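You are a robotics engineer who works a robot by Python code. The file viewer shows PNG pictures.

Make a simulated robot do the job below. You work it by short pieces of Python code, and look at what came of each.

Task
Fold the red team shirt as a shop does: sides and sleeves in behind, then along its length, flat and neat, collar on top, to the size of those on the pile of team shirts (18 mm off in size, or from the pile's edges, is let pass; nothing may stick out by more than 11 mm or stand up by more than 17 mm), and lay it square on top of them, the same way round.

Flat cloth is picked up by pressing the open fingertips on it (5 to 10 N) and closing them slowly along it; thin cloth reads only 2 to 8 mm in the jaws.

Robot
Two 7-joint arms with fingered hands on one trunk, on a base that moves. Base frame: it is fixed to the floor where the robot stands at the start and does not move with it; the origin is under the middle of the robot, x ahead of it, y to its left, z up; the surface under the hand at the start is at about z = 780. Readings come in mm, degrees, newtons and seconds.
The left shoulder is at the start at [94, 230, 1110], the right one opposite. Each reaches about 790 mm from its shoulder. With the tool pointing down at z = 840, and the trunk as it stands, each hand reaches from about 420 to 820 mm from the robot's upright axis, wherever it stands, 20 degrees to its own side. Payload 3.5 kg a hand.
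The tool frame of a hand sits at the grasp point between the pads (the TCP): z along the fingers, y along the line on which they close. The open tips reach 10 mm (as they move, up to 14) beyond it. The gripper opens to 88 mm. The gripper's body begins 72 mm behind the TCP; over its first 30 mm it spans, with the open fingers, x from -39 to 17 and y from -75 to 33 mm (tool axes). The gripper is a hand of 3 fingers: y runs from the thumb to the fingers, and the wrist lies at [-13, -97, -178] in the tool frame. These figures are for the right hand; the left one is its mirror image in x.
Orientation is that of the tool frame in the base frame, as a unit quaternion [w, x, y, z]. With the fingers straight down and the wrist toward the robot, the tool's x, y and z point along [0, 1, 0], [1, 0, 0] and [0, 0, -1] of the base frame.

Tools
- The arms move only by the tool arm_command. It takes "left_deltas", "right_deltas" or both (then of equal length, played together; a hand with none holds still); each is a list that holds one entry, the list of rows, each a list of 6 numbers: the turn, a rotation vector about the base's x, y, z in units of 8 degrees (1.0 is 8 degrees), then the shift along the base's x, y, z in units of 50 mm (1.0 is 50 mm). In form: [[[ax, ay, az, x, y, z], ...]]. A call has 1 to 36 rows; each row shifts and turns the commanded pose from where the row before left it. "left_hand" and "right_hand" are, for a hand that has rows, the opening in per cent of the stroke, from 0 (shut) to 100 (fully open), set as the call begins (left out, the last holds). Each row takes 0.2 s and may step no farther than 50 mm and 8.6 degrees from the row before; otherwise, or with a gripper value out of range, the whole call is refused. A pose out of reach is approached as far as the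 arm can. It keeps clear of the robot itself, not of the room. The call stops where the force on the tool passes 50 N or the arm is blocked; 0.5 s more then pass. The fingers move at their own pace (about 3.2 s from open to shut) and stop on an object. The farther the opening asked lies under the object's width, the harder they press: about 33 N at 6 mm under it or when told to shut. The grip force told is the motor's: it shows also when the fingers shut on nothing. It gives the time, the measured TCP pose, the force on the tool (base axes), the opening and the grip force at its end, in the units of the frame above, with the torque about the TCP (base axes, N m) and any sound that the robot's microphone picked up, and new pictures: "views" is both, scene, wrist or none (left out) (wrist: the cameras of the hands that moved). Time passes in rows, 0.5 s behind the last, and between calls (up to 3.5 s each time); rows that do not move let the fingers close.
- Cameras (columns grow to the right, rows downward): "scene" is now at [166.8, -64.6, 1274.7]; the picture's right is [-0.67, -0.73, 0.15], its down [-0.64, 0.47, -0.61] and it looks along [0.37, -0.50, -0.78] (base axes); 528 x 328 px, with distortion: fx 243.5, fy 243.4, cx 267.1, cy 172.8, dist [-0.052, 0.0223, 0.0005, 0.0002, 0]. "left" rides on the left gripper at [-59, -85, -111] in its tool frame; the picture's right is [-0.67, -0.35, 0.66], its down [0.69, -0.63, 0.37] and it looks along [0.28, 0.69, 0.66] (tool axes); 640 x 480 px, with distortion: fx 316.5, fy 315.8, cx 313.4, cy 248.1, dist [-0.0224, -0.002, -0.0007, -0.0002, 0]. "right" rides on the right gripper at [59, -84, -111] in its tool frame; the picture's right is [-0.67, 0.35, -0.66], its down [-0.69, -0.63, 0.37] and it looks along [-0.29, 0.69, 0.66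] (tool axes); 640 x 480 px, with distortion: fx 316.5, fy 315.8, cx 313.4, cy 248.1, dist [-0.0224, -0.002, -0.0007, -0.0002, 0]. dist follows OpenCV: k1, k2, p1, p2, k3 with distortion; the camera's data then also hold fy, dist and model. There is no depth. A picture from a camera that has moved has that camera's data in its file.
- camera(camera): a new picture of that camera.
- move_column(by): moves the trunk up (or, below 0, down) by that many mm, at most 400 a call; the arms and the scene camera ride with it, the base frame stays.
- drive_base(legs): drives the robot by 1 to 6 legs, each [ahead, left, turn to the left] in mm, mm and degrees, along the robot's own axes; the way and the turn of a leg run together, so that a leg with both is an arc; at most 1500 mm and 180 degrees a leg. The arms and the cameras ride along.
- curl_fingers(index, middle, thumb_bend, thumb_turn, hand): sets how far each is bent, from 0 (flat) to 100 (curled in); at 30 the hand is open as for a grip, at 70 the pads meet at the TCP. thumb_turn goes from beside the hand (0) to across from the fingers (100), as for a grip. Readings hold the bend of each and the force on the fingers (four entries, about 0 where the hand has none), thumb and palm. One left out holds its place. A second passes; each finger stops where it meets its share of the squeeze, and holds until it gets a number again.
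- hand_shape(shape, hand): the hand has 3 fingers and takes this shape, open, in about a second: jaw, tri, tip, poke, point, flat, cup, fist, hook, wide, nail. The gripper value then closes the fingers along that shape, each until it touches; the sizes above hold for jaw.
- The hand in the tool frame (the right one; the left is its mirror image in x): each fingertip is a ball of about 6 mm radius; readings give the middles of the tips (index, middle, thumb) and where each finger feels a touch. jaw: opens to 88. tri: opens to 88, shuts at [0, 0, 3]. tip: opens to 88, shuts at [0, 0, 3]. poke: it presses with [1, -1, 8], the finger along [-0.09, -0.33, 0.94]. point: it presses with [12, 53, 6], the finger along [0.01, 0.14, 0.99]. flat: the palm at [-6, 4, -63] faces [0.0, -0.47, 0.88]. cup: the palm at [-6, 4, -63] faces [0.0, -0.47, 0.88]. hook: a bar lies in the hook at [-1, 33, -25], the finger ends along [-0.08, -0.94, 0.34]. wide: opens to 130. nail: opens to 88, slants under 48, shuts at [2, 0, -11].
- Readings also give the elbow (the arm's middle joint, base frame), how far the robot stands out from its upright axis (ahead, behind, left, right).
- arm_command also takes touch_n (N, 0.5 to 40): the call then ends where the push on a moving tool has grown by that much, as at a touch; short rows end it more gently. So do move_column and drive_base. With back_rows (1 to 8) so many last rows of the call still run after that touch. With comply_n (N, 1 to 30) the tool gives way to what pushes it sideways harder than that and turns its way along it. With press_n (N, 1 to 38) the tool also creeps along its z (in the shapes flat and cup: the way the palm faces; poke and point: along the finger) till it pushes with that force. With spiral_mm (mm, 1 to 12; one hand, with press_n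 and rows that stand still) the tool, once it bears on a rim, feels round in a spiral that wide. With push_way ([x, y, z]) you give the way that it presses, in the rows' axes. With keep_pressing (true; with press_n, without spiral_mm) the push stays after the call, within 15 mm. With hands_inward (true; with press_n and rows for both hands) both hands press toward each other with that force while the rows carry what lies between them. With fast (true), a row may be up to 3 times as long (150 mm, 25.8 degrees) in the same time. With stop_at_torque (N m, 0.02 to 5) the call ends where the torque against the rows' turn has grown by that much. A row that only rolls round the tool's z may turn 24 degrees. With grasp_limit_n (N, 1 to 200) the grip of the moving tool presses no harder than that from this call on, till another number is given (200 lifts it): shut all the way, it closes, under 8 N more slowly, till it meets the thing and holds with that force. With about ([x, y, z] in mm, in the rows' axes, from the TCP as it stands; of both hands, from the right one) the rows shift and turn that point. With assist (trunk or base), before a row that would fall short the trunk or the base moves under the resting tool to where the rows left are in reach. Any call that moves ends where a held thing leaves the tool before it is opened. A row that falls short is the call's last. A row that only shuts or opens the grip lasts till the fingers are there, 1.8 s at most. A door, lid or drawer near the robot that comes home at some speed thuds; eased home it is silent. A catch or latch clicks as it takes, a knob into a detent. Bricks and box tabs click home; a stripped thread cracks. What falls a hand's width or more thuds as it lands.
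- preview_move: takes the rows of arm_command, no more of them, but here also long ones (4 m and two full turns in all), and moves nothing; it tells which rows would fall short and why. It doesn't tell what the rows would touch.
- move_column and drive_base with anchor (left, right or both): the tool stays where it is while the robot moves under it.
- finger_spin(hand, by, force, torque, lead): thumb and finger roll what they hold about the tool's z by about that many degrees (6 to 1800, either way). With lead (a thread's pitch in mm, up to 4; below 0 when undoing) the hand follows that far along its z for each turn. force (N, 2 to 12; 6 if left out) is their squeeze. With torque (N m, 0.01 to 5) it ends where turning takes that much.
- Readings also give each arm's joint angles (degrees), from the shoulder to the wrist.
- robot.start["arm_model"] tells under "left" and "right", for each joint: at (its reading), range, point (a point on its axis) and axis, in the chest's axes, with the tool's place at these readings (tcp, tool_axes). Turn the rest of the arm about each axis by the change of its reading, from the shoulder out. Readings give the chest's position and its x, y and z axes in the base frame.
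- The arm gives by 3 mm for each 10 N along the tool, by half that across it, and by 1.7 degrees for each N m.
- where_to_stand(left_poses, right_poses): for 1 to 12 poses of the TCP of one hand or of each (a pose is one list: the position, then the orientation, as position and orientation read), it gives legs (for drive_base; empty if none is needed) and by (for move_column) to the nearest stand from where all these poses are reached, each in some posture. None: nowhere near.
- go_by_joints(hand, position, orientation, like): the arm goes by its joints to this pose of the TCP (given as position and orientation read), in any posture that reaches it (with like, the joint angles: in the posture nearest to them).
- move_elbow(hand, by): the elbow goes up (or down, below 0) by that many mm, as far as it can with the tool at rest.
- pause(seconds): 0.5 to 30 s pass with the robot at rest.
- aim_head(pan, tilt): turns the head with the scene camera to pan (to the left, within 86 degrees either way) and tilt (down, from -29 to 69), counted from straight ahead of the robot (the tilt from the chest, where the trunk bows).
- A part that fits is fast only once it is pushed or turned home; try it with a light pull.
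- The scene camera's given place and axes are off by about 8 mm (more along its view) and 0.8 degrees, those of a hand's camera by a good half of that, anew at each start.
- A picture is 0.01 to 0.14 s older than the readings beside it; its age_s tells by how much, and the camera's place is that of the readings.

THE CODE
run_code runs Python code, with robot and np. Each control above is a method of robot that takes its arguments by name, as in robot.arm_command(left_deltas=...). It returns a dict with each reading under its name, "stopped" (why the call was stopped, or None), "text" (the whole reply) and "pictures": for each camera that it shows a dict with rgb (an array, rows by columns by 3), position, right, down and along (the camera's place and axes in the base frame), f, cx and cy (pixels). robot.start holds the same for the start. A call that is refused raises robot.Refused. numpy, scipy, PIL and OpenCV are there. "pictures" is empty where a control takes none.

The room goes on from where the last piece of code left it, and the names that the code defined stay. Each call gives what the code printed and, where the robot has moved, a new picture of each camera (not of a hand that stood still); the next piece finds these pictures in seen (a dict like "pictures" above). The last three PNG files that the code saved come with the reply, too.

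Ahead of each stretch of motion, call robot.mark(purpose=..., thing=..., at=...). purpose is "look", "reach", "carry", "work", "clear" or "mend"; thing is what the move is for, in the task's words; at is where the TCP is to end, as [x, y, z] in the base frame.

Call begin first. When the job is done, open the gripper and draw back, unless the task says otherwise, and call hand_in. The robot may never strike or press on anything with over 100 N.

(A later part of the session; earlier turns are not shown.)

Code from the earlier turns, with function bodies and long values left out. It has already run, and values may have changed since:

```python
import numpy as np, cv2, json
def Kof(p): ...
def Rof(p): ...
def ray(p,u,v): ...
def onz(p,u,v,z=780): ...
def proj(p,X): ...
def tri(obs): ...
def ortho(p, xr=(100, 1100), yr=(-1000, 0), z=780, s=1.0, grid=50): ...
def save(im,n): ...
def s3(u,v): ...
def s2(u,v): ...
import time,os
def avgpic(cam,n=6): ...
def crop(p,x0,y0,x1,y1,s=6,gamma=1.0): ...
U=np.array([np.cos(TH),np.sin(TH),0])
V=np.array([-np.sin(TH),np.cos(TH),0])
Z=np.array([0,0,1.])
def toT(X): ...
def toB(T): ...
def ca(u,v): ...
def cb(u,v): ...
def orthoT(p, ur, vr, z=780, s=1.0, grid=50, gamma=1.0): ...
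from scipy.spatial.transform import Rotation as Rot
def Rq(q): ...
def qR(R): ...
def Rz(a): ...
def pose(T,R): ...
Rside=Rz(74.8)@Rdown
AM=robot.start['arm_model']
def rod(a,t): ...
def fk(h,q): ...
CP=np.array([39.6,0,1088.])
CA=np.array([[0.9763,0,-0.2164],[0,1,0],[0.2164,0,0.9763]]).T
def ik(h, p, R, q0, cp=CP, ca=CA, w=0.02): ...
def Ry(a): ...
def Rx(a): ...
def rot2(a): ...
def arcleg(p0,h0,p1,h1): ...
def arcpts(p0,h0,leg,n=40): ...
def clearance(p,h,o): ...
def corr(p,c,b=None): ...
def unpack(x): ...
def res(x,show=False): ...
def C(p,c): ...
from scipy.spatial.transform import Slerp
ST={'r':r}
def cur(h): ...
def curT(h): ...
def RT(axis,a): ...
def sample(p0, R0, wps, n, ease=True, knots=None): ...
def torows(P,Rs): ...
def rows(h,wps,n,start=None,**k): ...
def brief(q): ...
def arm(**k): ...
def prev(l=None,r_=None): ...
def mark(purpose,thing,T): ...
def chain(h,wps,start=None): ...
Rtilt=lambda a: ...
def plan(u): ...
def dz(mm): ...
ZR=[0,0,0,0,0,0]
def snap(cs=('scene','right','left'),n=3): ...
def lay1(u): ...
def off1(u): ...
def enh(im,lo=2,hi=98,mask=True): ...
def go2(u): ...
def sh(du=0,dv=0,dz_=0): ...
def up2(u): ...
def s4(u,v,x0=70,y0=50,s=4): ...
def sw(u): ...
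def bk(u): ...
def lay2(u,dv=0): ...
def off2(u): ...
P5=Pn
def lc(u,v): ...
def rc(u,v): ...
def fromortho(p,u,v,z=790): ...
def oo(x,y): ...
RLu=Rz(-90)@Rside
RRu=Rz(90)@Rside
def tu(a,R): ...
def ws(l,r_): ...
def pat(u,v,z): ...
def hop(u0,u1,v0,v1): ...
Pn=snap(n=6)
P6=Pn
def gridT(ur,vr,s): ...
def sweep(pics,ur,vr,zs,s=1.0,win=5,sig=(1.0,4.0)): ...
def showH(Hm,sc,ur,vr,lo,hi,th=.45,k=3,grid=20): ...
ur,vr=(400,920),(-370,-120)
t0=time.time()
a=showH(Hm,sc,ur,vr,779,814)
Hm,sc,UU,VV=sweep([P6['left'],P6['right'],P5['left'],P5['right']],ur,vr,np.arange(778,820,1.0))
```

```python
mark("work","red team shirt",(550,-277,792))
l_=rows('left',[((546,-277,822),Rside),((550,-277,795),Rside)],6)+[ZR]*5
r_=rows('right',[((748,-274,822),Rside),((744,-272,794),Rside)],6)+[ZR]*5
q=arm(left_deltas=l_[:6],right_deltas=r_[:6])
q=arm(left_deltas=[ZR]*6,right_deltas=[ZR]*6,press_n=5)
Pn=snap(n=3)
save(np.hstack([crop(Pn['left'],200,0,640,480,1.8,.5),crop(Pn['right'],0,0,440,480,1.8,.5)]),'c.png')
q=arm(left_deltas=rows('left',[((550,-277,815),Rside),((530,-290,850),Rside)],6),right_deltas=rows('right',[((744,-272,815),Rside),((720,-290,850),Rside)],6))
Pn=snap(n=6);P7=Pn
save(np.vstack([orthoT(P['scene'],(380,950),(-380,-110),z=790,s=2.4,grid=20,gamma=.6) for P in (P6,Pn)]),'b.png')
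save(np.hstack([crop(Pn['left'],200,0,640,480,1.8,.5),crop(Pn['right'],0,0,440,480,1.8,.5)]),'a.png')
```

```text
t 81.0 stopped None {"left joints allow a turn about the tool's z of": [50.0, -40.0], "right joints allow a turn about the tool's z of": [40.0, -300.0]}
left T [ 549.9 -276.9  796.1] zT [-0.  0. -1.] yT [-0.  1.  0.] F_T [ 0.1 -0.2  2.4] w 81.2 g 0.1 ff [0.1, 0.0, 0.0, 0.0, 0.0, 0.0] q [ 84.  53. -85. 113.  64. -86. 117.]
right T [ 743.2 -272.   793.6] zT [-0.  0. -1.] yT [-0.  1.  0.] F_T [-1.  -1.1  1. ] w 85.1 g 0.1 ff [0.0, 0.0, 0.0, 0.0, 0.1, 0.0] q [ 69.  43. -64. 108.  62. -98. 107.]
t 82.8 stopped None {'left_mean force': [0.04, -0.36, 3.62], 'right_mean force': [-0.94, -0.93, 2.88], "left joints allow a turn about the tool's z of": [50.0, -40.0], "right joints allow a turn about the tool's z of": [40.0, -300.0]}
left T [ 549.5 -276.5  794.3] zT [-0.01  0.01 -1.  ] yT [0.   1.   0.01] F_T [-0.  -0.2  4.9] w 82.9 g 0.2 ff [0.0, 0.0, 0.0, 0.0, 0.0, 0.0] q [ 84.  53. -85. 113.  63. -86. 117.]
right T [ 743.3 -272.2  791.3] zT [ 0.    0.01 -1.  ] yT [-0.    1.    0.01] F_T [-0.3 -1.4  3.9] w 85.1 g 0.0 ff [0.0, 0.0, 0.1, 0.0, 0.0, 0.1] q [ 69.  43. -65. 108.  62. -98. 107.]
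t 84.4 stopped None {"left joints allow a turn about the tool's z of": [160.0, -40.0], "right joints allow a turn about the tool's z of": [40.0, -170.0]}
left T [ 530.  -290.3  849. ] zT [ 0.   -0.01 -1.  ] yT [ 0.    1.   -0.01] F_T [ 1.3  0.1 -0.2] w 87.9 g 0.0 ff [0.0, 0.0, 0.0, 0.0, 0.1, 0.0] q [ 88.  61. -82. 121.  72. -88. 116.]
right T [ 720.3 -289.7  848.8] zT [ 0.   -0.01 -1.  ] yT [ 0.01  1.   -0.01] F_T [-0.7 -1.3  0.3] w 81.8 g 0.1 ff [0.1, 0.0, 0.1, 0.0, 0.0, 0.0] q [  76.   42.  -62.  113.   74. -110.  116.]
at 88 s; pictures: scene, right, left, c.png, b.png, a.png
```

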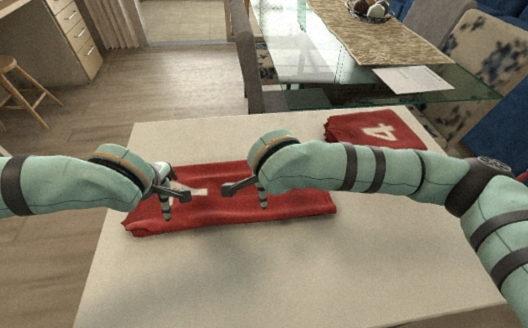

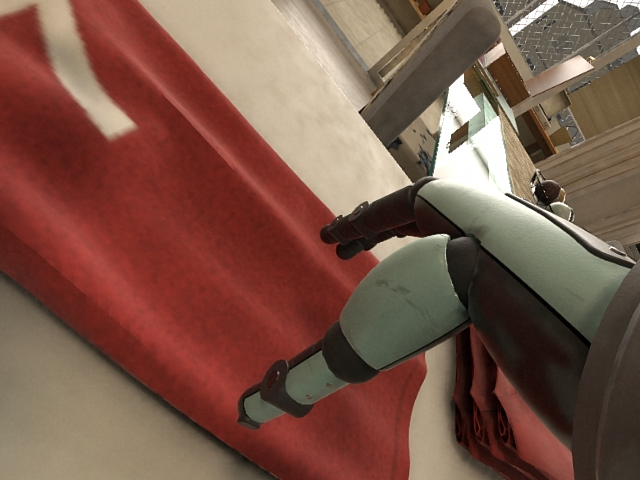

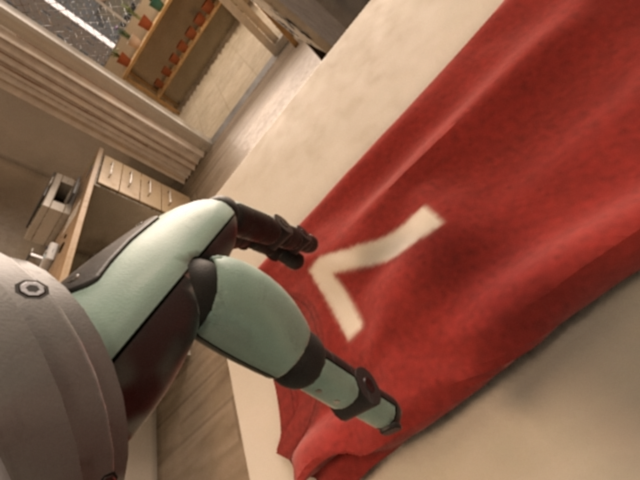

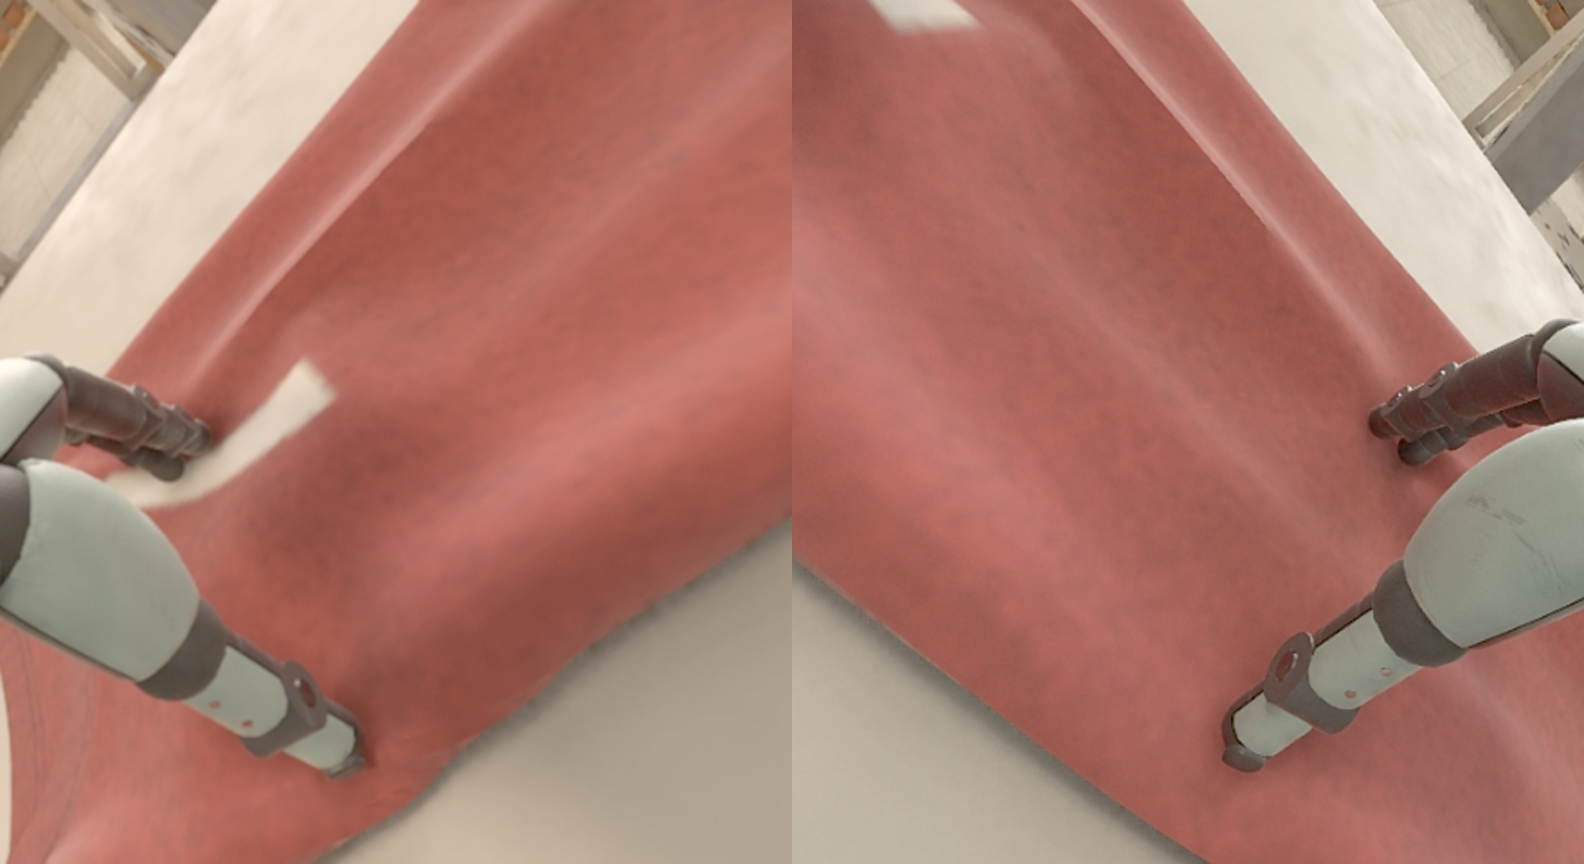

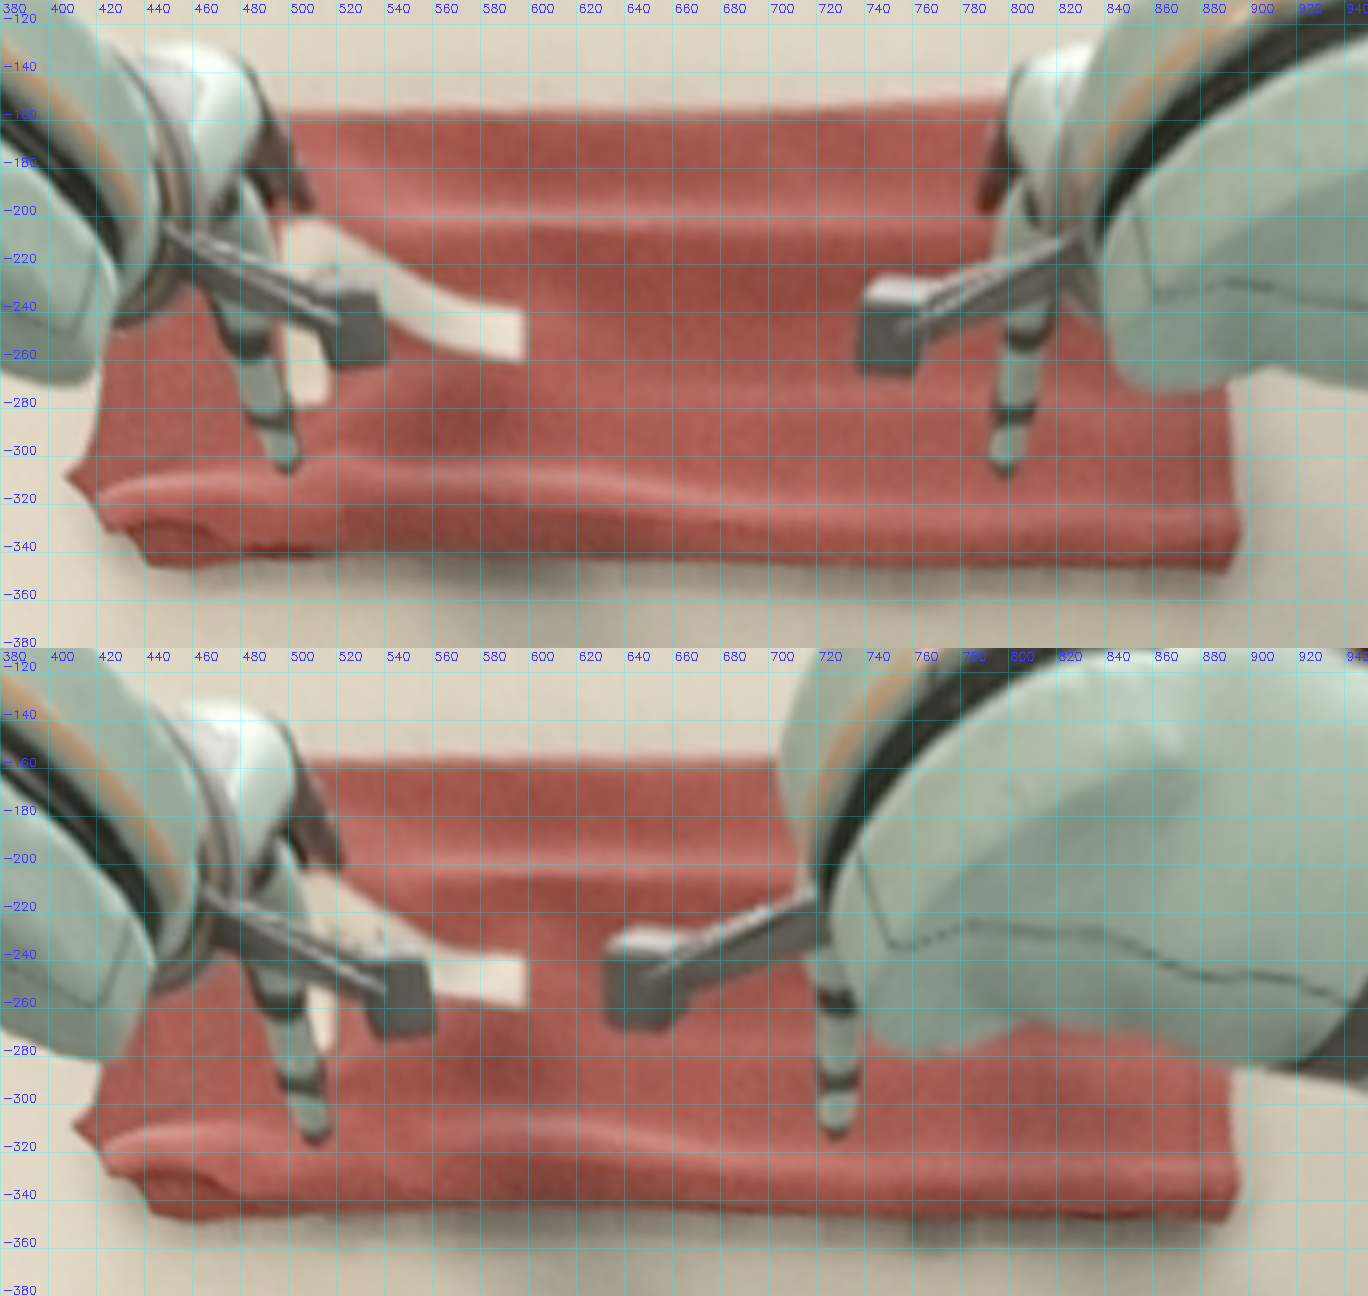

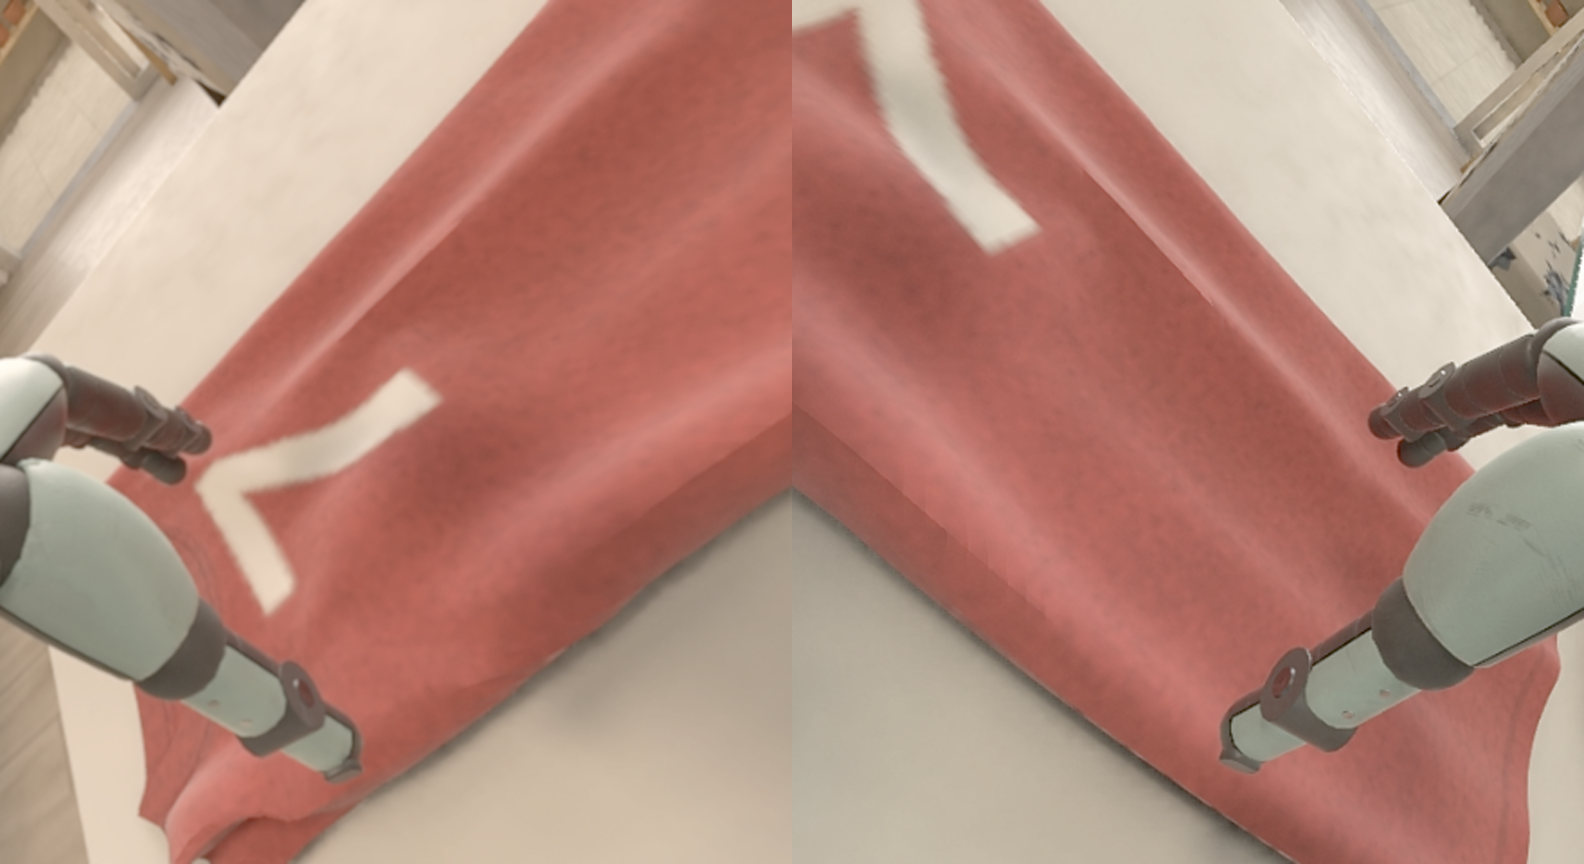

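```python
def sweep(pics,ur,vr,zs,s=1.0,win=5,sig=(1.0,3.0),dirn='u',minbase=15):
    UU,VV=gridT(ur,vr,s);X0=UU.reshape(-1,1)*U+VV.reshape(-1,1)*V
    G=[]
    for p in pics:
        a=p['rgb'].astype(np.float32);g=np.log(a.sum(2)+20)
        m=cv2.erode((a[...,0]>1.45*a[...,1]).astype(np.float32),np.ones((5,5)))
        G.append((g,m))
    cost=[]
    gb=lambda a,k: cv2.GaussianBlur(a,(0,0),k*s)
    def hp(a,k,ax):
        kw=dict(sigmaX=sig[1]*s,sigmaY=.01) if ax=='u' else dict(sigmaX=.01,sigmaY=sig[1]*s)
        return a-cv2.GaussianBlur(a*k,(0,0),**kw)/(cv2.GaussianBlur(k,(0,0),**kw)+1e-4)
    for z in zs:
        F=[]
        for p,(g,m) in zip(pics,G):
            uv=proj(p,X0+z*Z).reshape(*UU.shape,2).astype(np.float32)
            a=cv2.remap(g,uv[...,0],uv[...,1],cv2.INTER_LINEAR);k=cv2.remap(m,uv[...,0],uv[...,1],cv2.INTER_NEAREST)
            f=gb(a*k,sig[0])/(gb(k,sig[0])+1e-4)
            for ax in dirn: f=hp(f,k,ax)
            f=f*k
            f=f/np.sqrt(gb(f*f,win)/(gb(k,win)+1e-3)+1e-7)
            F.append((f,k))
        num=0;den=0
        for i in range(len(F)):
            for j in range(i):
                if np.linalg.norm(pics[i]['position']-pics[j]['position'])<minbase: continue
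                num=num+gb(F[i][0]*F[j][0],win);den=den+gb(F[i][1]*F[j][1],win)
        cost.append(num/(den+.15))
    cost=np.array(cost);best=cost.argmax(0);return np.array(zs)[best].astype(float),cost.max(0),UU,VV
ur,vr=(400,920),(-370,-130)
out=[]
for pics in ([P7['left'],P7['right']],[P7['left'],P7['right'],P6['left'],P6['right']]):
    Hm,sc,UU,VV=sweep(pics,ur,vr,np.arange(778,820,1.0));out.append(showH(Hm,sc,ur,vr,779,814,th=.35))
save(np.vstack(out),'a.png')
```

```text
at 88 s; pictures: a.png
```

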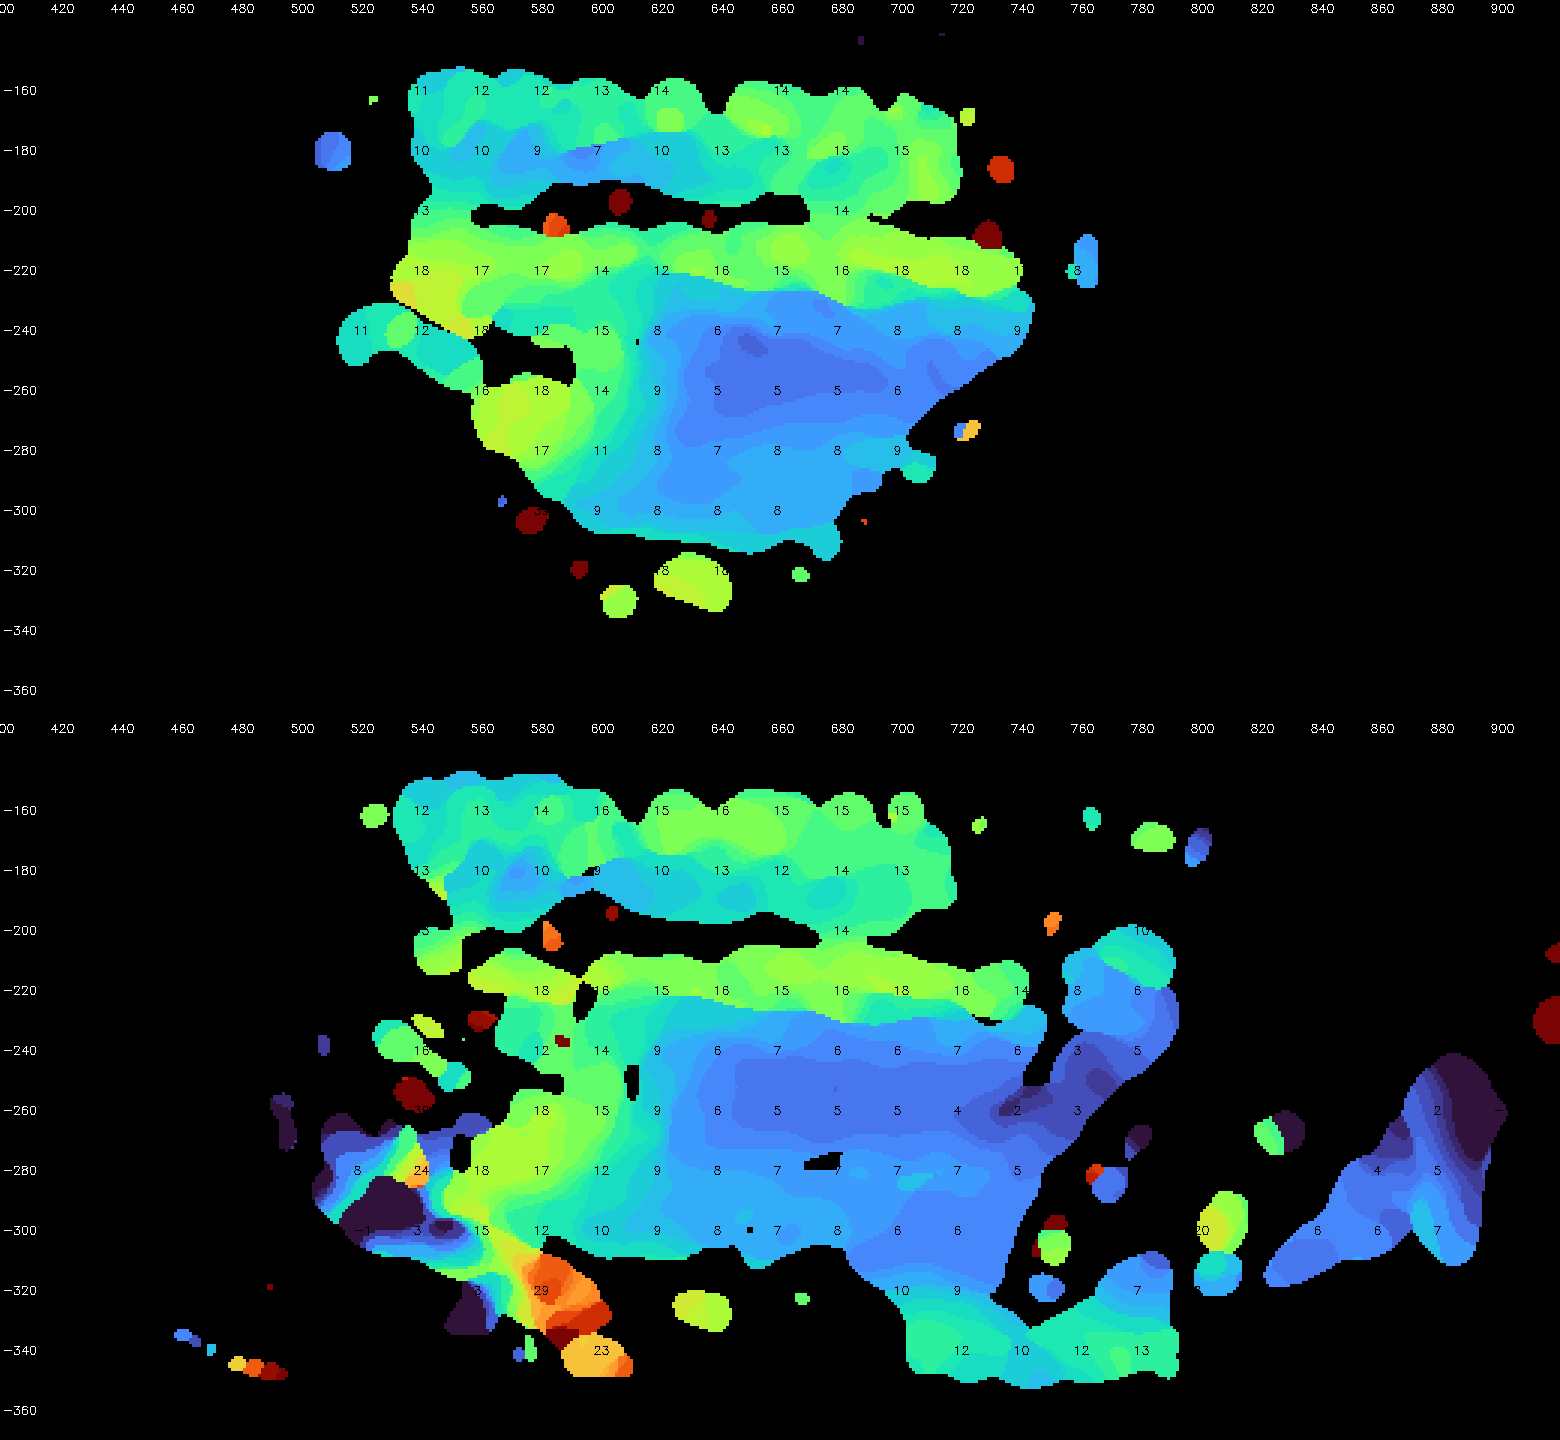

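```python
def body(T,R,stand):
    u,v,h=stand;Q=Rz(-(h-15.2))
    return Q@(toB(T)-toB((u,v,0))),Q@R
def tobT(p,stand):
    u,v,h=stand;return toT(Rz(h-15.2)@p+toB((u,v,0)))
def follow(h,q,seq,sub=5,stand=None):
    # seq of (p,R) in the body frame, from the present fk
    p0,R0,_=fk(h,q);p0=CA@p0+CP;R0=CA@R0;out=[]
    for p,R in seq:
        sl=Slerp([0,1],Rot.from_matrix([R0,R]))
        for t in np.linspace(0,1,sub+1)[1:]:
            q,e,er,el=ik(h,p0+(p-p0)*t,sl(t).as_matrix(),q)
        p0,R0=p,R;out.append((q.copy(),e,er))
    return out
def segd(a,b,c,d):
    t=np.linspace(0,1,15)[:,None];return np.linalg.norm((a+(b-a)*t)[:,None]-(c+(d-c)*t)[None],axis=2).min()
def armpts(h,q):
    p,R,P=fk(h,q);cam=p+R@np.array([59 if h=='right' else -59,-85,-111]);return [CA@x+CP for x in (P[3],P[5],P[6],p,cam)]
def gaps(ql,qr):
    A,B=armpts('left',ql),armpts('right',qr)
    return dict(fore=round(min(segd(A[i],A[i+1],B[j],B[j+1]) for i in(0,1) for j in(0,1))),cam=round(np.linalg.norm(A[4]-B[4])),camarm=round(min(min(segd(A[4],A[4],B[j],B[j+1]),segd(B[4],B[4],A[j],A[j+1])) for j in(0,1,2))))
RLc=Rz(-8)@RT(U,10)@RRu; RRc=Rz(3)@RRu
print(toT(RLc[:,2]).round(2),toT(RLc[:,1]).round(2))
qL0=np.array(ST['r']['left_joint angles']);qR0=np.array(ST['r']['right_joint angles'])
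for stand in [(800,-815,105),(850,-815,110),(850,-815,120),(900,-815,120),(900,-815,130),(850,-815,130)]:
    o={}
    for h,q0,v,R in(('left',qL0,-325,RLc),('right',qR0,-180,RRc)):
        o[h]=follow(h,q0,[body((655,v,840),R,stand),body((655,v,791),R,stand),body((655,v,1080),R,stand)],sub=4)
    for i in(1,2): print(stand,i,o['left'][i][0].round(0),round(o['left'][i][1]),o['right'][i][0].round(0),round(o['right'][i][1]),gaps(o['left'][i][0],o['right'][i][0]))
```

```text
[ 0.02  0.17 -0.98] [-0.99  0.14  0.  ]
(800, -815, 105) 1 [ 137.   -3. -144.   83.  139.  -61.  169.] 9 [ 78.  19. -41.  41. 105. -79. -33.] 0 {'fore': 134, 'cam': 54, 'camarm': 101}
(800, -815, 105) 2 [ 166.   17. -137.   85.  161.  -88.  155.] 0 [ 107.   26.  -39.   36.  126. -108.   -9.] 0 {'fore': 152, 'cam': 64, 'camarm': 90}
(850, -815, 110) 1 [ 135.   -2. -144.   83.  131.  -59.  169.] 5 [ 78.  20. -41.  39. 103. -76. -31.] 0 {'fore': 147, 'cam': 57, 'camarm': 110}
(850, -815, 110) 2 [ 163.   20. -134.   85.  154.  -87.  152.] 0 [ 107.   26.  -39.   34.  122. -106.   -8.] 0 {'fore': 158, 'cam': 64, 'camarm': 96}
(850, -815, 120) 1 [ 131.   -8. -135.   72.  127.  -68.  169.] 0 [ 67.  39. -41.  62. 104. -74. -20.] 0 {'fore': 178, 'cam': 64, 'camarm': 127}
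(850, -815, 120) 2 [ 156.   13. -121.   72.  151.  -95.  153.] 0 [  97.   47.  -42.   59.  128. -104.    3.] 0 {'fore': 186, 'cam': 64, 'camarm': 115}
(900, -815, 120) 1 [ 129.   -0. -135.   77.  119.  -66.  169.] 0 [ 73.  30. -41.  50. 102. -73. -23.] 0 {'fore': 174, 'cam': 64, 'camarm': 126}
(900, -815, 120) 2 [ 154.   19. -123.   76.  145.  -92.  150.] 0 [ 102.   37.  -41.   45.  122. -104.   -0.] 0 {'fore': 179, 'cam': 64, 'camarm': 111}
(900, -815, 130) 1 [ 107.   -1. -101.   62.   97.  -99.  168.] 0 [ 62.  48. -40.  68. 103. -70. -15.] 0 {'fore': 191, 'cam': 64, 'camarm': 132}
(900, -815, 130) 2 [ 135.   11.  -87.   61.  129. -122.  161.] 0 [  93.   57.  -41.   65.  127. -102.    8.] 0 {'fore': 196, 'cam': 64, 'camarm': 123}
(850, -815, 130) 1 [ 115.  -11. -110.   57.  109.  -92.  169.] 0 [ 56.  55. -38.  77. 106. -69. -15.] 0 {'fore': 191, 'cam': 64, 'camarm': 132}
(850, -815, 130) 2 [ 143.    4.  -94.   56.  137. -116.  160.] 0 [  88.   66.  -40.   74.  132. -101.    8.] 0 {'fore': 197, 'cam': 64, 'camarm': 124}
at 88 s; pictures: none, as the robot has not moved
```

```python
def Rp(base,side,fwd,yaw=0): return Rz(yaw)@RT(V,fwd)@RT(U,side)@base
def marg(h,q): rg=np.array(AM[h]['range']);return round(float(np.minimum(q-rg[:,0],rg[:,1]-q).min()))
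qs={'left':follow('left',qL0,[body((655,-320,791),RLu,(654,-812,89))])[0][0],'right':follow('right',qR0,[body((655,-300,791),RRu,(654,-812,89))])[0][0]}
print(qs)
for far,near in(('right','left'),('left','right')):
  for stand in [(950,-800,90),(950,-800,75),(950,-800,60),(950,-770,75),(1050,-830,90),(1050,-830,75),(1150,-830,90)]:
    for side in(15,30):
        s=''
        for h,T0,T1 in((far,(930,-82,1070),(1165,-62,865)),(near,(940,-218,1070),(1175,-198,865))):
            b0=RLu if h=='left' else RRu
            o=follow(h,qs[h],[body(T0,Rp(b0,side,0,5),stand),body(T1,Rp(b0,side,20,5),stand)],sub=2)
            s+=f' {h} e={o[0][1]:.0f},{o[1][1]:.0f} elbow={o[0][0][3]:.0f},{o[1][0][3]:.0f}'
        print('far',far,stand,side,s)
```

```text
{'left': array([ 79.67367689,  43.39946993, -74.81903365,  93.88766208,
       109.04416156, -54.71025313, -15.2837454 ]), 'right': array([ 68.66464125,  33.28788122, -54.73685783,  85.73909346,
       105.38570892, -74.58730544, -15.47943727])}
far right (950, -800, 90) 15  right e=27,35 elbow=11,11 left e=0,33 elbow=82,11
far right (950, -800, 90) 30  right e=0,7 elbow=29,11 left e=0,11 elbow=95,11
far right (950, -800, 75) 15  right e=71,76 elbow=11,11 left e=0,0 elbow=100,40
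far right (950, -800, 75) 30  right e=41,49 elbow=11,11 left e=0,0 elbow=112,58
far right (950, -800, 60) 15  right e=116,122 elbow=11,11 left e=0,0 elbow=113,73
far right (950, -800, 60) 30  right e=87,96 elbow=11,11 left e=0,0 elbow=124,84
far right (950, -770, 75) 15  right e=51,55 elbow=11,11 left e=0,0 elbow=107,53
far right (950, -770, 75) 30  right e=20,28 elbow=11,11 left e=0,0 elbow=118,67
far right (1050, -830, 90) 15  right e=68,47 elbow=11,11 left e=0,6 elbow=78,11
far right (1050, -830, 90) 30  right e=38,18 elbow=11,11 left e=0,0 elbow=93,47
far right (1050, -830, 75) 15  right e=114,92 elbow=11,11 left e=0,0 elbow=95,63
far right (1050, -830, 75) 30  right e=86,65 elbow=11,11 left e=0,0 elbow=108,77
far right (1150, -830, 90) 15  right e=99,49 elbow=11,11 left e=0,0 elbow=76,54
far right (1150, -830, 90) 30  right e=73,21 elbow=11,11 left e=0,0 elbow=91,72
far left (950, -800, 90) 15  left e=11,107 elbow=11,11 right e=0,0 elbow=75,69
far left (950, -800, 90) 30  left e=0,85 elbow=47,11 right e=0,0 elbow=90,83
far left (950, -800, 75) 15  left e=0,57 elbow=56,11 right e=0,0 elbow=46,41
far left (950, -800, 75) 30  left e=0,33 elbow=75,11 right e=0,0 elbow=68,63
far left (950, -800, 60) 15  left e=0,10 elbow=77,11 right e=23,29 elbow=11,11
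far left (950, -800, 60) 30  left e=0,0 elbow=92,42 right e=0,2 elbow=34,11
far left (950, -770, 75) 15  left e=0,40 elbow=69,11 right e=0,0 elbow=61,58
far left (950, -770, 75) 30  left e=0,16 elbow=85,11 right e=0,0 elbow=79,74
far left (1050, -830, 90) 15  left e=23,87 elbow=11,11 right e=0,0 elbow=46,65
far left (1050, -830, 90) 30  left e=0,62 elbow=35,11 right e=0,0 elbow=68,80
far left (1050, -830, 75) 15  left e=0,38 elbow=42,11 right e=24,3 elbow=11,5
far left (1050, -830, 75) 30  left e=0,11 elbow=67,11 right e=0,0 elbow=31,56
far left (1150, -830, 90) 15  left e=26,58 elbow=11,11 right e=15,45 elbow=11,5
far left (1150, -830, 90) 30  left e=0,30 elbow=30,11 right e=0,0 elbow=40,80
at 88 s; pictures: none, as the robot has not moved
```

```python
def run_seq(seq,ql,qr,cp=None,verbose=True):
    out=[]
    for name,stand,(TL,RL),(TR,RR) in seq:
        (ql,el,erl),=follow('left',ql,[body(TL,RL,stand)],sub=3);(qr,er_,err),=follow('right',qr,[body(TR,RR,stand)],sub=3)
        if verbose: print(name,stand,'L',ql.round(0).astype(int),round(el),'m',marg('left',ql),'R',qr.round(0).astype(int),round(er_),'m',marg('right',qr),gaps(ql,qr),'elbL',tobT(armpts('left',ql)[0],stand).round(0))
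    return ql,qr
def pair(c,z,yaw=0,fl=0,fr=None,half=72):
    fr=fl if fr is None else fr
    n=Rz(yaw)@np.array([0,1.,0]);c=np.array([c[0],c[1],z])
    return (c-half*n,Rp(RLu,0,fl,yaw)),(c+half*n,Rp(RRu,0,fr,yaw))
A=(760,-815,106)
for D in [(1560,-300,172),(1560,-220,180),(1550,-400,160)]:
    seq=[('pick',A,*pair((655,-252),791)),('lift',A,*pair((655,-252),1075)),('B',(1150,-850,115),*pair((1050,-330),1100)),('C',(1480,-800,135),*pair((1080,-330),1100)),('C2',(1570,-550,155),*pair((1080,-330),1100)),
     ('D',D,*pair((1080,-300),1100,0,10)),('pre',D,*pair((920,-153),1090,5,20)),('mid',D,*pair((1050,-142),980,5,22)),('end',D,*pair((1170,-131),865,5,25))]
    run_seq(seq,qs['left'],qs['right']);print()
```

```text
pick (760, -815, 106) L [ 81  31 -71  78 123 -68 -35] 0 m 41 R [ 74  31 -49  56 110 -74 -27] 0 m 54 {'fore': 192, 'cam': 223, 'camarm': 148} elbL [ 372. -527. 1009.]
lift (760, -815, 106) L [111  39 -65  76 153 -92 -15] 0 m 11 R [ 102   39  -48   53  132 -102   -4] 0 m 32 {'fore': 192, 'cam': 223, 'camarm': 148} elbL [ 377. -521. 1176.]
B (1150, -850, 115) L [116  31 -64  74 156 -94 -14] 0 m 8 R [  96   61  -46   81  136 -100   11] 0 m 28 {'fore': 192, 'cam': 223, 'camarm': 148} elbL [ 774. -598. 1194.]
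C (1480, -800, 135) L [ 121   10  -30    5  161 -161  -27] 7 m 3 R [105  45 -54  59 119 -92  21] 0 m 45 {'fore': 191, 'cam': 220, 'camarm': 146} elbL [1126. -635. 1201.]
C2 (1570, -550, 155) L [ 119   10  -37    5  161 -161  -46] 103 m 3 R [111  54 -63  95 111 -93  71] 0 m 49 {'fore': 177, 'cam': 210, 'camarm': 145} elbL [1177. -514. 1190.]
D (1560, -300, 172) L [ 119   13  -56    5  161 -161  -73] 173 m 3 R [ 124   51  -74  116  105 -103  119] 0 m 28 {'fore': 163, 'cam': 292, 'camarm': 100} elbL [1169. -388. 1186.]
pre (1560, -300, 172) L [ 122   11  -57   11  161 -158  -66] 37 m 3 R [104  61 -67  93  80 -70  71] 0 m 51 {'fore': 192, 'cam': 214, 'camarm': 137} elbL [1179. -375. 1195.]
mid (1560, -300, 172) L [ 102   24  -58   70  152 -136  -44] 0 m 12 R [ 87  77 -68 131  58 -74  99] 0 m 13 {'fore': 192, 'cam': 223, 'camarm': 148} elbL [1131. -463. 1110.]
end (1560, -300, 172) L [  85   20  -61   99  129 -123  -30] 0 m 35 R [  9   5   0 141  39 -90  23] 36 m 3 {'fore': 190, 'cam': 217, 'camarm': 131} elbL [1141. -473. 1013.]

pick (760, -815, 106) L [ 81  31 -71  78 123 -68 -35] 0 m 41 R [ 74  31 -49  56 110 -74 -27] 0 m 54 {'fore': 192, 'cam': 223, 'camarm': 148} elbL [ 372. -527. 1009.]
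lift (760, -815, 106) L [111  39 -65  76 153 -92 -15] 0 m 11 R [ 102   39  -48   53  132 -102   -4] 0 m 32 {'fore': 192, 'cam': 223, 'camarm': 148} elbL [ 377. -521. 1176.]
B (1150, -850, 115) L [116  31 -64  74 156 -94 -14] 0 m 8 R [  96   61  -46   81  136 -100   11] 0 m 28 {'fore': 192, 'cam': 223, 'camarm': 148} elbL [ 774. -598. 1194.]
C (1480, -800, 135) L [ 121   10  -30    5  161 -161  -27] 7 m 3 R [105  45 -54  59 119 -92  21] 0 m 45 {'fore': 191, 'cam': 220, 'camarm': 146} elbL [1126. -635. 1201.]
C2 (1570, -550, 155) L [ 119   10  -37    5  161 -161  -46] 103 m 3 R [111  54 -63  95 111 -93  71] 0 m 49 {'fore': 177, 'cam': 210, 'camarm': 145} elbL [1177. -514. 1190.]
D (1560, -220, 180) L [ 118   15  -62    5  161 -161  -86] 168 m 3 R [ 131   47  -80  113  110 -107  130] 0 m 31 {'fore': 153, 'cam': 305, 'camarm': 83} elbL [1181. -370. 1182.]
pre (1560, -220, 180) L [ 122    9  -56   11  161 -161  -71] 36 m 3 R [109  64 -74 100  79 -77  87] 0 m 44 {'fore': 186, 'cam': 209, 'camarm': 132} elbL [1196. -340. 1195.]
mid (1560, -220, 180) L [ 101   25  -58   74  155 -140  -48] 0 m 9 R [ 97  75 -78 137  62 -89 118] 0 m 7 {'fore': 192, 'cam': 223, 'camarm': 148} elbL [1158. -451. 1109.]
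end (1560, -220, 180) L [  83   23  -61  106  133 -127  -33] 0 m 31 R [ -2 -20 -12 141   8 -78   9] 57 m 3 {'fore': 169, 'cam': 197, 'camarm': 102} elbL [1172. -472. 1006.]

pick (760, -815, 106) L [ 81  31 -71  78 123 -68 -35] 0 m 41 R [ 74  31 -49  56 110 -74 -27] 0 m 54 {'fore': 192, 'cam': 223, 'camarm': 148} elbL [ 372. -527. 1009.]
lift (760, -815, 106) L [111  39 -65  76 153 -92 -15] 0 m 11 R [ 102   39  -48   53  132 -102   -4] 0 m 32 {'fore': 192, 'cam': 223, 'camarm': 148} elbL [ 377. -521. 1176.]
B (1150, -850, 115) L [116  31 -64  74 156 -94 -14] 0 m 8 R [  96   61  -46   81  136 -100   11] 0 m 28 {'fore': 192, 'cam': 223, 'camarm': 148} elbL [ 774. -598. 1194.]
C (1480, -800, 135) L [ 121   10  -30    5  161 -161  -27] 7 m 3 R [105  45 -54  59 119 -92  21] 0 m 45 {'fore': 191, 'cam': 220, 'camarm': 146} elbL [1126. -635. 1201.]
C2 (1570, -550, 155) L [ 119   10  -37    5  161 -161  -46] 103 m 3 R [111  54 -63  95 111 -93  71] 0 m 49 {'fore': 177, 'cam': 210, 'camarm': 145} elbL [1177. -514. 1190.]
D (1550, -400, 160) L [ 120   13  -50    5  161 -161  -58] 177 m 3 R [116  53 -67 114 100 -95 100] 0 m 30 {'fore': 171, 'cam': 272, 'camarm': 119} elbL [1150. -406. 1192.]
pre (1550, -400, 160) L [ 121   14  -60   11  161 -154  -61] 33 m 3 R [101  50 -60  77  85 -64  47] 0 m 67 {'fore': 197, 'cam': 220, 'camarm': 143} elbL [1149. -410. 1196.]
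mid (1550, -400, 160) L [ 103   25  -59   67  149 -130  -41] 0 m 15 R [ 78  70 -57 117  63 -59  70] 0 m 27 {'fore': 192, 'cam': 223, 'camarm': 148} elbL [1095. -476. 1116.]
end (1550, -400, 160) L [  89   19  -64   91  126 -115  -28] 0 m 38 R [ 44  82 -51 137  24 -50  88] 0 m 7 {'fore': 192, 'cam': 223, 'camarm': 148} elbL [1105. -470. 1030.]
at 88 s; pictures: none, as the robot has not moved
```

```python
def standnow():
    x,y,h=ST['r']['robot x, y, heading'];T=toT([x,y,0]);return (T[0],T[1],h+15.2)
def asnow(T,R,stand):
    p,Rb=body(T,R,stand);s=standnow();return tobT(p,s),Rz(s[2]-15.2)@Rb
def pairc(c,z,yaw=0,f=0,half=72,ly=-10,ls=8,ry=4,rs=0):
    n=Rz(yaw)@np.array([0,1.,0]);c=np.array([c[0],c[1],z])
    RL=Rz(yaw)@RT(V,f)@Rz(ly)@RT(U,ls)@RRu; RR=Rz(yaw)@RT(V,f)@Rz(ry)@RT(U,rs)@RRu
    return (c-half*n,RL),(c+half*n,RR)
def prevseq(seq):
    l=[asnow(*x[2],x[1]) for x in seq];r_=[asnow(*x[3],x[1]) for x in seq]
    prev(chain('left',l),chain('right',r_))
D=(1610,-230,180)
for A in [(900,-815,125),(900,-815,135),(920,-815,142),(850,-815,140)]:
    seq=[('hover',A,*pairc((655,-252),850)),('pick',A,*pairc((655,-252),791)),('lift',A,*pairc((655,-252),1090)),('pre',D,*pairc((920,-153),1090,5,10)),('mid',D,*pairc((1050,-142),980,5,18)),('end',D,*pairc((1170,-131),865,5,25))]
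    print(A);prevseq(seq)
    run_seq(seq,qL0,qR0)
```

```text
(900, -815, 125)
right hand would fall short: row 6 (row 6: joint 4 at its end (1 is at the shoulder); short by 26.0 mm and 1.0 degrees; the last pose is in reach with the trunk moved by 50.0 mm; with assist the robot looks for a place from which the rows are in reach)
left fingertips at the last pose, as now bent (base frame): [[587.0, -506.0, 883.0], [575.0, -499.0, 881.0], [548.0, -588.0, 843.0]]
right fingertips at the last pose, as now bent (base frame): [[706.0, -529.0, 882.0], [720.0, -529.0, 884.0], [701.0, -620.0, 843.0]]
hover (900, -815, 125) L [ 118    9 -105   73  109  -98  169] 0 m 3 R [ 71  42 -38  64 105 -80 -12] 0 m 59 {'fore': 186, 'cam': 64, 'camarm': 127} elbL [ 580. -578. 1149.]
pick (900, -815, 125) L [ 112    4 -109   69  104  -93  169] 0 m 3 R [ 67  38 -38  59 102 -74 -19] 0 m 57 {'fore': 180, 'cam': 64, 'camarm': 128} elbL [ 590. -572. 1111.]
lift (900, -815, 125) L [ 140   18  -97   66  135 -116  157] 0 m 15 R [  98   46  -39   54  125 -106    5] 0 m 39 {'fore': 186, 'cam': 64, 'camarm': 115} elbL [ 595. -623. 1274.]
pre (1610, -230, 180) L [119  36 -81  67  95 -75  81] 0 m 51 R [ 97  49 -49  75  87 -91  62] 0 m 69 {'fore': 203, 'cam': 64, 'camarm': 131} elbL [1228. -489. 1207.]
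mid (1610, -230, 180) L [113  43 -88 112  71 -87 127] 0 m 32 R [ 74  66 -48 123  68 -90  91] 0 m 21 {'fore': 203, 'cam': 64, 'camarm': 131} elbL [1228. -533. 1184.]
end (1610, -230, 180) L [ 102   28 -100  129   65 -125  169] 0 m 3 R [ 10 -14  -1 141  25 -92  12] 20 m 3 {'fore': 202, 'cam': 67, 'camarm': 123} elbL [1208. -474. 1099.]
(900, -815, 135)
left hand would fall short: row 3 (row 3: the arm would meet the robot's body; short by 109.0 mm and 0.0 degrees; another posture of the arm reaches the last pose; with assist the robot looks for a place from which the rows are in reach)
right hand would fall short: row 6 (row 6: joint 4 at its end (1 is at the shoulder); short by 26.0 mm and 1.0 degrees; the last pose is in reach with the trunk moved by 50.0 mm; with assist the robot looks for a place from which the rows are in reach)
left fingertips at the last pose, as now bent (base frame): [[587.0, -506.0, 883.0], [575.0, -499.0, 881.0], [548.0, -588.0, 843.0]]
right fingertips at the last pose, as now bent (base frame): [[706.0, -529.0, 882.0], [720.0, -529.0, 884.0], [701.0, -620.0, 843.0]]
hover (900, -815, 135) L [ 106   -5  -84   57   94 -112  160] 0 m 12 R [ 59  59 -35  78 108 -76  -7] 0 m 56 {'fore': 196, 'cam': 64, 'camarm': 131} elbL [ 594. -617. 1076.]
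pick (900, -815, 135) L [ 100   -9  -88   51   87 -105  157] 0 m 14 R [ 55  54 -35  74 104 -70 -14] 0 m 60 {'fore': 192, 'cam': 64, 'camarm': 131} elbL [ 608. -619. 1042.]
lift (900, -815, 135) L [ 131    1  -71   47  119 -131  155] 0 m 17 R [  89   65  -38   70  130 -104   10] 0 m 34 {'fore': 197, 'cam': 64, 'camarm': 124} elbL [ 618. -630. 1210.]
pre (1610, -230, 180) L [108  32 -59  66  84 -89  80] 0 m 55 R [ 98  50 -50  75  87 -90  62] 0 m 69 {'fore': 203, 'cam': 64, 'camarm': 131} elbL [1214. -485. 1155.]
mid (1610, -230, 180) L [  96   40  -68  112   70 -103  120] 0 m 32 R [ 75  67 -50 124  68 -89  92] 0 m 20 {'fore': 203, 'cam': 64, 'camarm': 131} elbL [1217. -541. 1098.]
end (1610, -230, 180) L [  80   28  -82  129   57 -135  151] 0 m 15 R [ 10 -14  -1 141  25 -92  12] 20 m 3 {'fore': 202, 'cam': 67, 'camarm': 123} elbL [1229. -510.  992.]
(920, -815, 142)
left hand would fall short: row 1, 2, 3, 4 (row 1: the arm would meet the robot's body; short by 29.0 mm and 2.0 degrees; another posture of the arm reaches the last pose; with assist the robot looks for a place from which the rows are in reach)
right hand would fall short: row 6 (row 6: joint 4 at its end (1 is at the shoulder); short by 26.0 mm and 1.0 degrees; the last pose is in reach with the trunk moved by 50.0 mm; with assist the robot looks for a place from which the rows are in reach)
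left fingertips at the last pose, as now bent (base frame): [[587.0, -506.0, 883.0], [575.0, -499.0, 881.0], [548.0, -588.0, 843.0]]
right fingertips at the last pose, as now bent (base frame): [[706.0, -529.0, 882.0], [720.0, -529.0, 884.0], [701.0, -620.0, 843.0]]
hover (920, -815, 142) L [ 107  -15  -82   43   88 -105  147] 0 m 8 R [ 52  67 -32  82 110 -71  -6] 0 m 54 {'fore': 201, 'cam': 64, 'camarm': 131} elbL [ 642. -643. 1069.]
pick (920, -815, 142) L [103 -20 -90  35  85 -95 143] 1 m 3 R [ 48  63 -33  78 105 -66 -12] 0 m 59 {'fore': 199, 'cam': 65, 'camarm': 132} elbL [ 662. -644. 1040.]
lift (920, -815, 142) L [ 135  -11  -68   28  111 -121  136] 0 m 12 R [  84   74  -35   74  131 -102   12] 0 m 33 {'fore': 200, 'cam': 64, 'camarm': 127} elbL [ 681. -650. 1199.]
pre (1610, -230, 180) L [109  33 -61  66  85 -88  81] 0 m 56 R [ 98  50 -50  75  87 -90  62] 0 m 69 {'fore': 203, 'cam': 64, 'camarm': 131} elbL [1215. -486. 1160.]
mid (1610, -230, 180) L [  97   40  -70  112   70 -102  121] 0 m 32 R [ 75  67 -50 124  68 -89  92] 0 m 20 {'fore': 203, 'cam': 64, 'camarm': 131} elbL [1218. -541. 1106.]
end (1610, -230, 180) L [  82   29  -84  129   58 -134  153] 0 m 15 R [ 10 -14  -1 141  25 -92  12] 20 m 3 {'fore': 202, 'cam': 67, 'camarm': 123} elbL [1226. -508. 1001.]
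(850, -815, 140)
left hand would fall short: row 1, 2, 3, 4 (row 1: the arm would meet the robot's body; short by 58.0 mm and 5.0 degrees; another posture of the arm reaches the last pose; with assist the robot looks for a place from which the rows are in reach)
right hand would fall short: row 6 (row 6: joint 4 at its end (1 is at the shoulder); short by 26.0 mm and 1.0 degrees; the last pose is in reach with the trunk moved by 50.0 mm; with assist the robot looks for a place from which the rows are in reach)
left fingertips at the last pose, as now bent (base frame): [[587.0, -506.0, 883.0], [575.0, -499.0, 881.0], [548.0, -588.0, 843.0]]
right fingertips at the last pose, as now bent (base frame): [[706.0, -529.0, 882.0], [720.0, -529.0, 884.0], [701.0, -620.0, 843.0]]
hover (850, -815, 140) L [ 115  -20  -90   43  101 -104  155] 2 m 3 R [ 43  75 -28  90 115 -68 -11] 0 m 49 {'fore': 201, 'cam': 67, 'camarm': 134} elbL [ 612. -628. 1088.]
pick (850, -815, 140) L [ 105  -20  -90   45   89 -102  156] 13 m 3 R [ 40  70 -29  86 110 -63 -16] 0 m 54 {'fore': 213, 'cam': 79, 'camarm': 145} elbL [ 599. -634. 1047.]
lift (850, -815, 140) L [ 140  -17  -67   24  115 -126  143] 0 m 6 R [  77   83  -32   82  138 -101   10] 0 m 26 {'fore': 198, 'cam': 64, 'camarm': 125} elbL [ 656. -643. 1198.]
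pre (1610, -230, 180) L [108  32 -59  66  84 -89  80] 0 m 55 R [ 97  49 -49  75  87 -91  62] 0 m 69 {'fore': 203, 'cam': 64, 'camarm': 131} elbL [1214. -485. 1155.]
mid (1610, -230, 180) L [  96   40  -68  112   70 -103  120] 0 m 32 R [ 74  67 -49 123  68 -89  91] 0 m 21 {'fore': 203, 'cam': 64, 'camarm': 131} elbL [1217. -541. 1099.]
end (1610, -230, 180) L [  80   28  -82  129   57 -135  151] 0 m 15 R [ 10 -14  -1 141  25 -92  12] 20 m 3 {'fore': 202, 'cam': 67, 'camarm': 123} elbL [1229. -510.  992.]
at 93 s; pictures: scene
```

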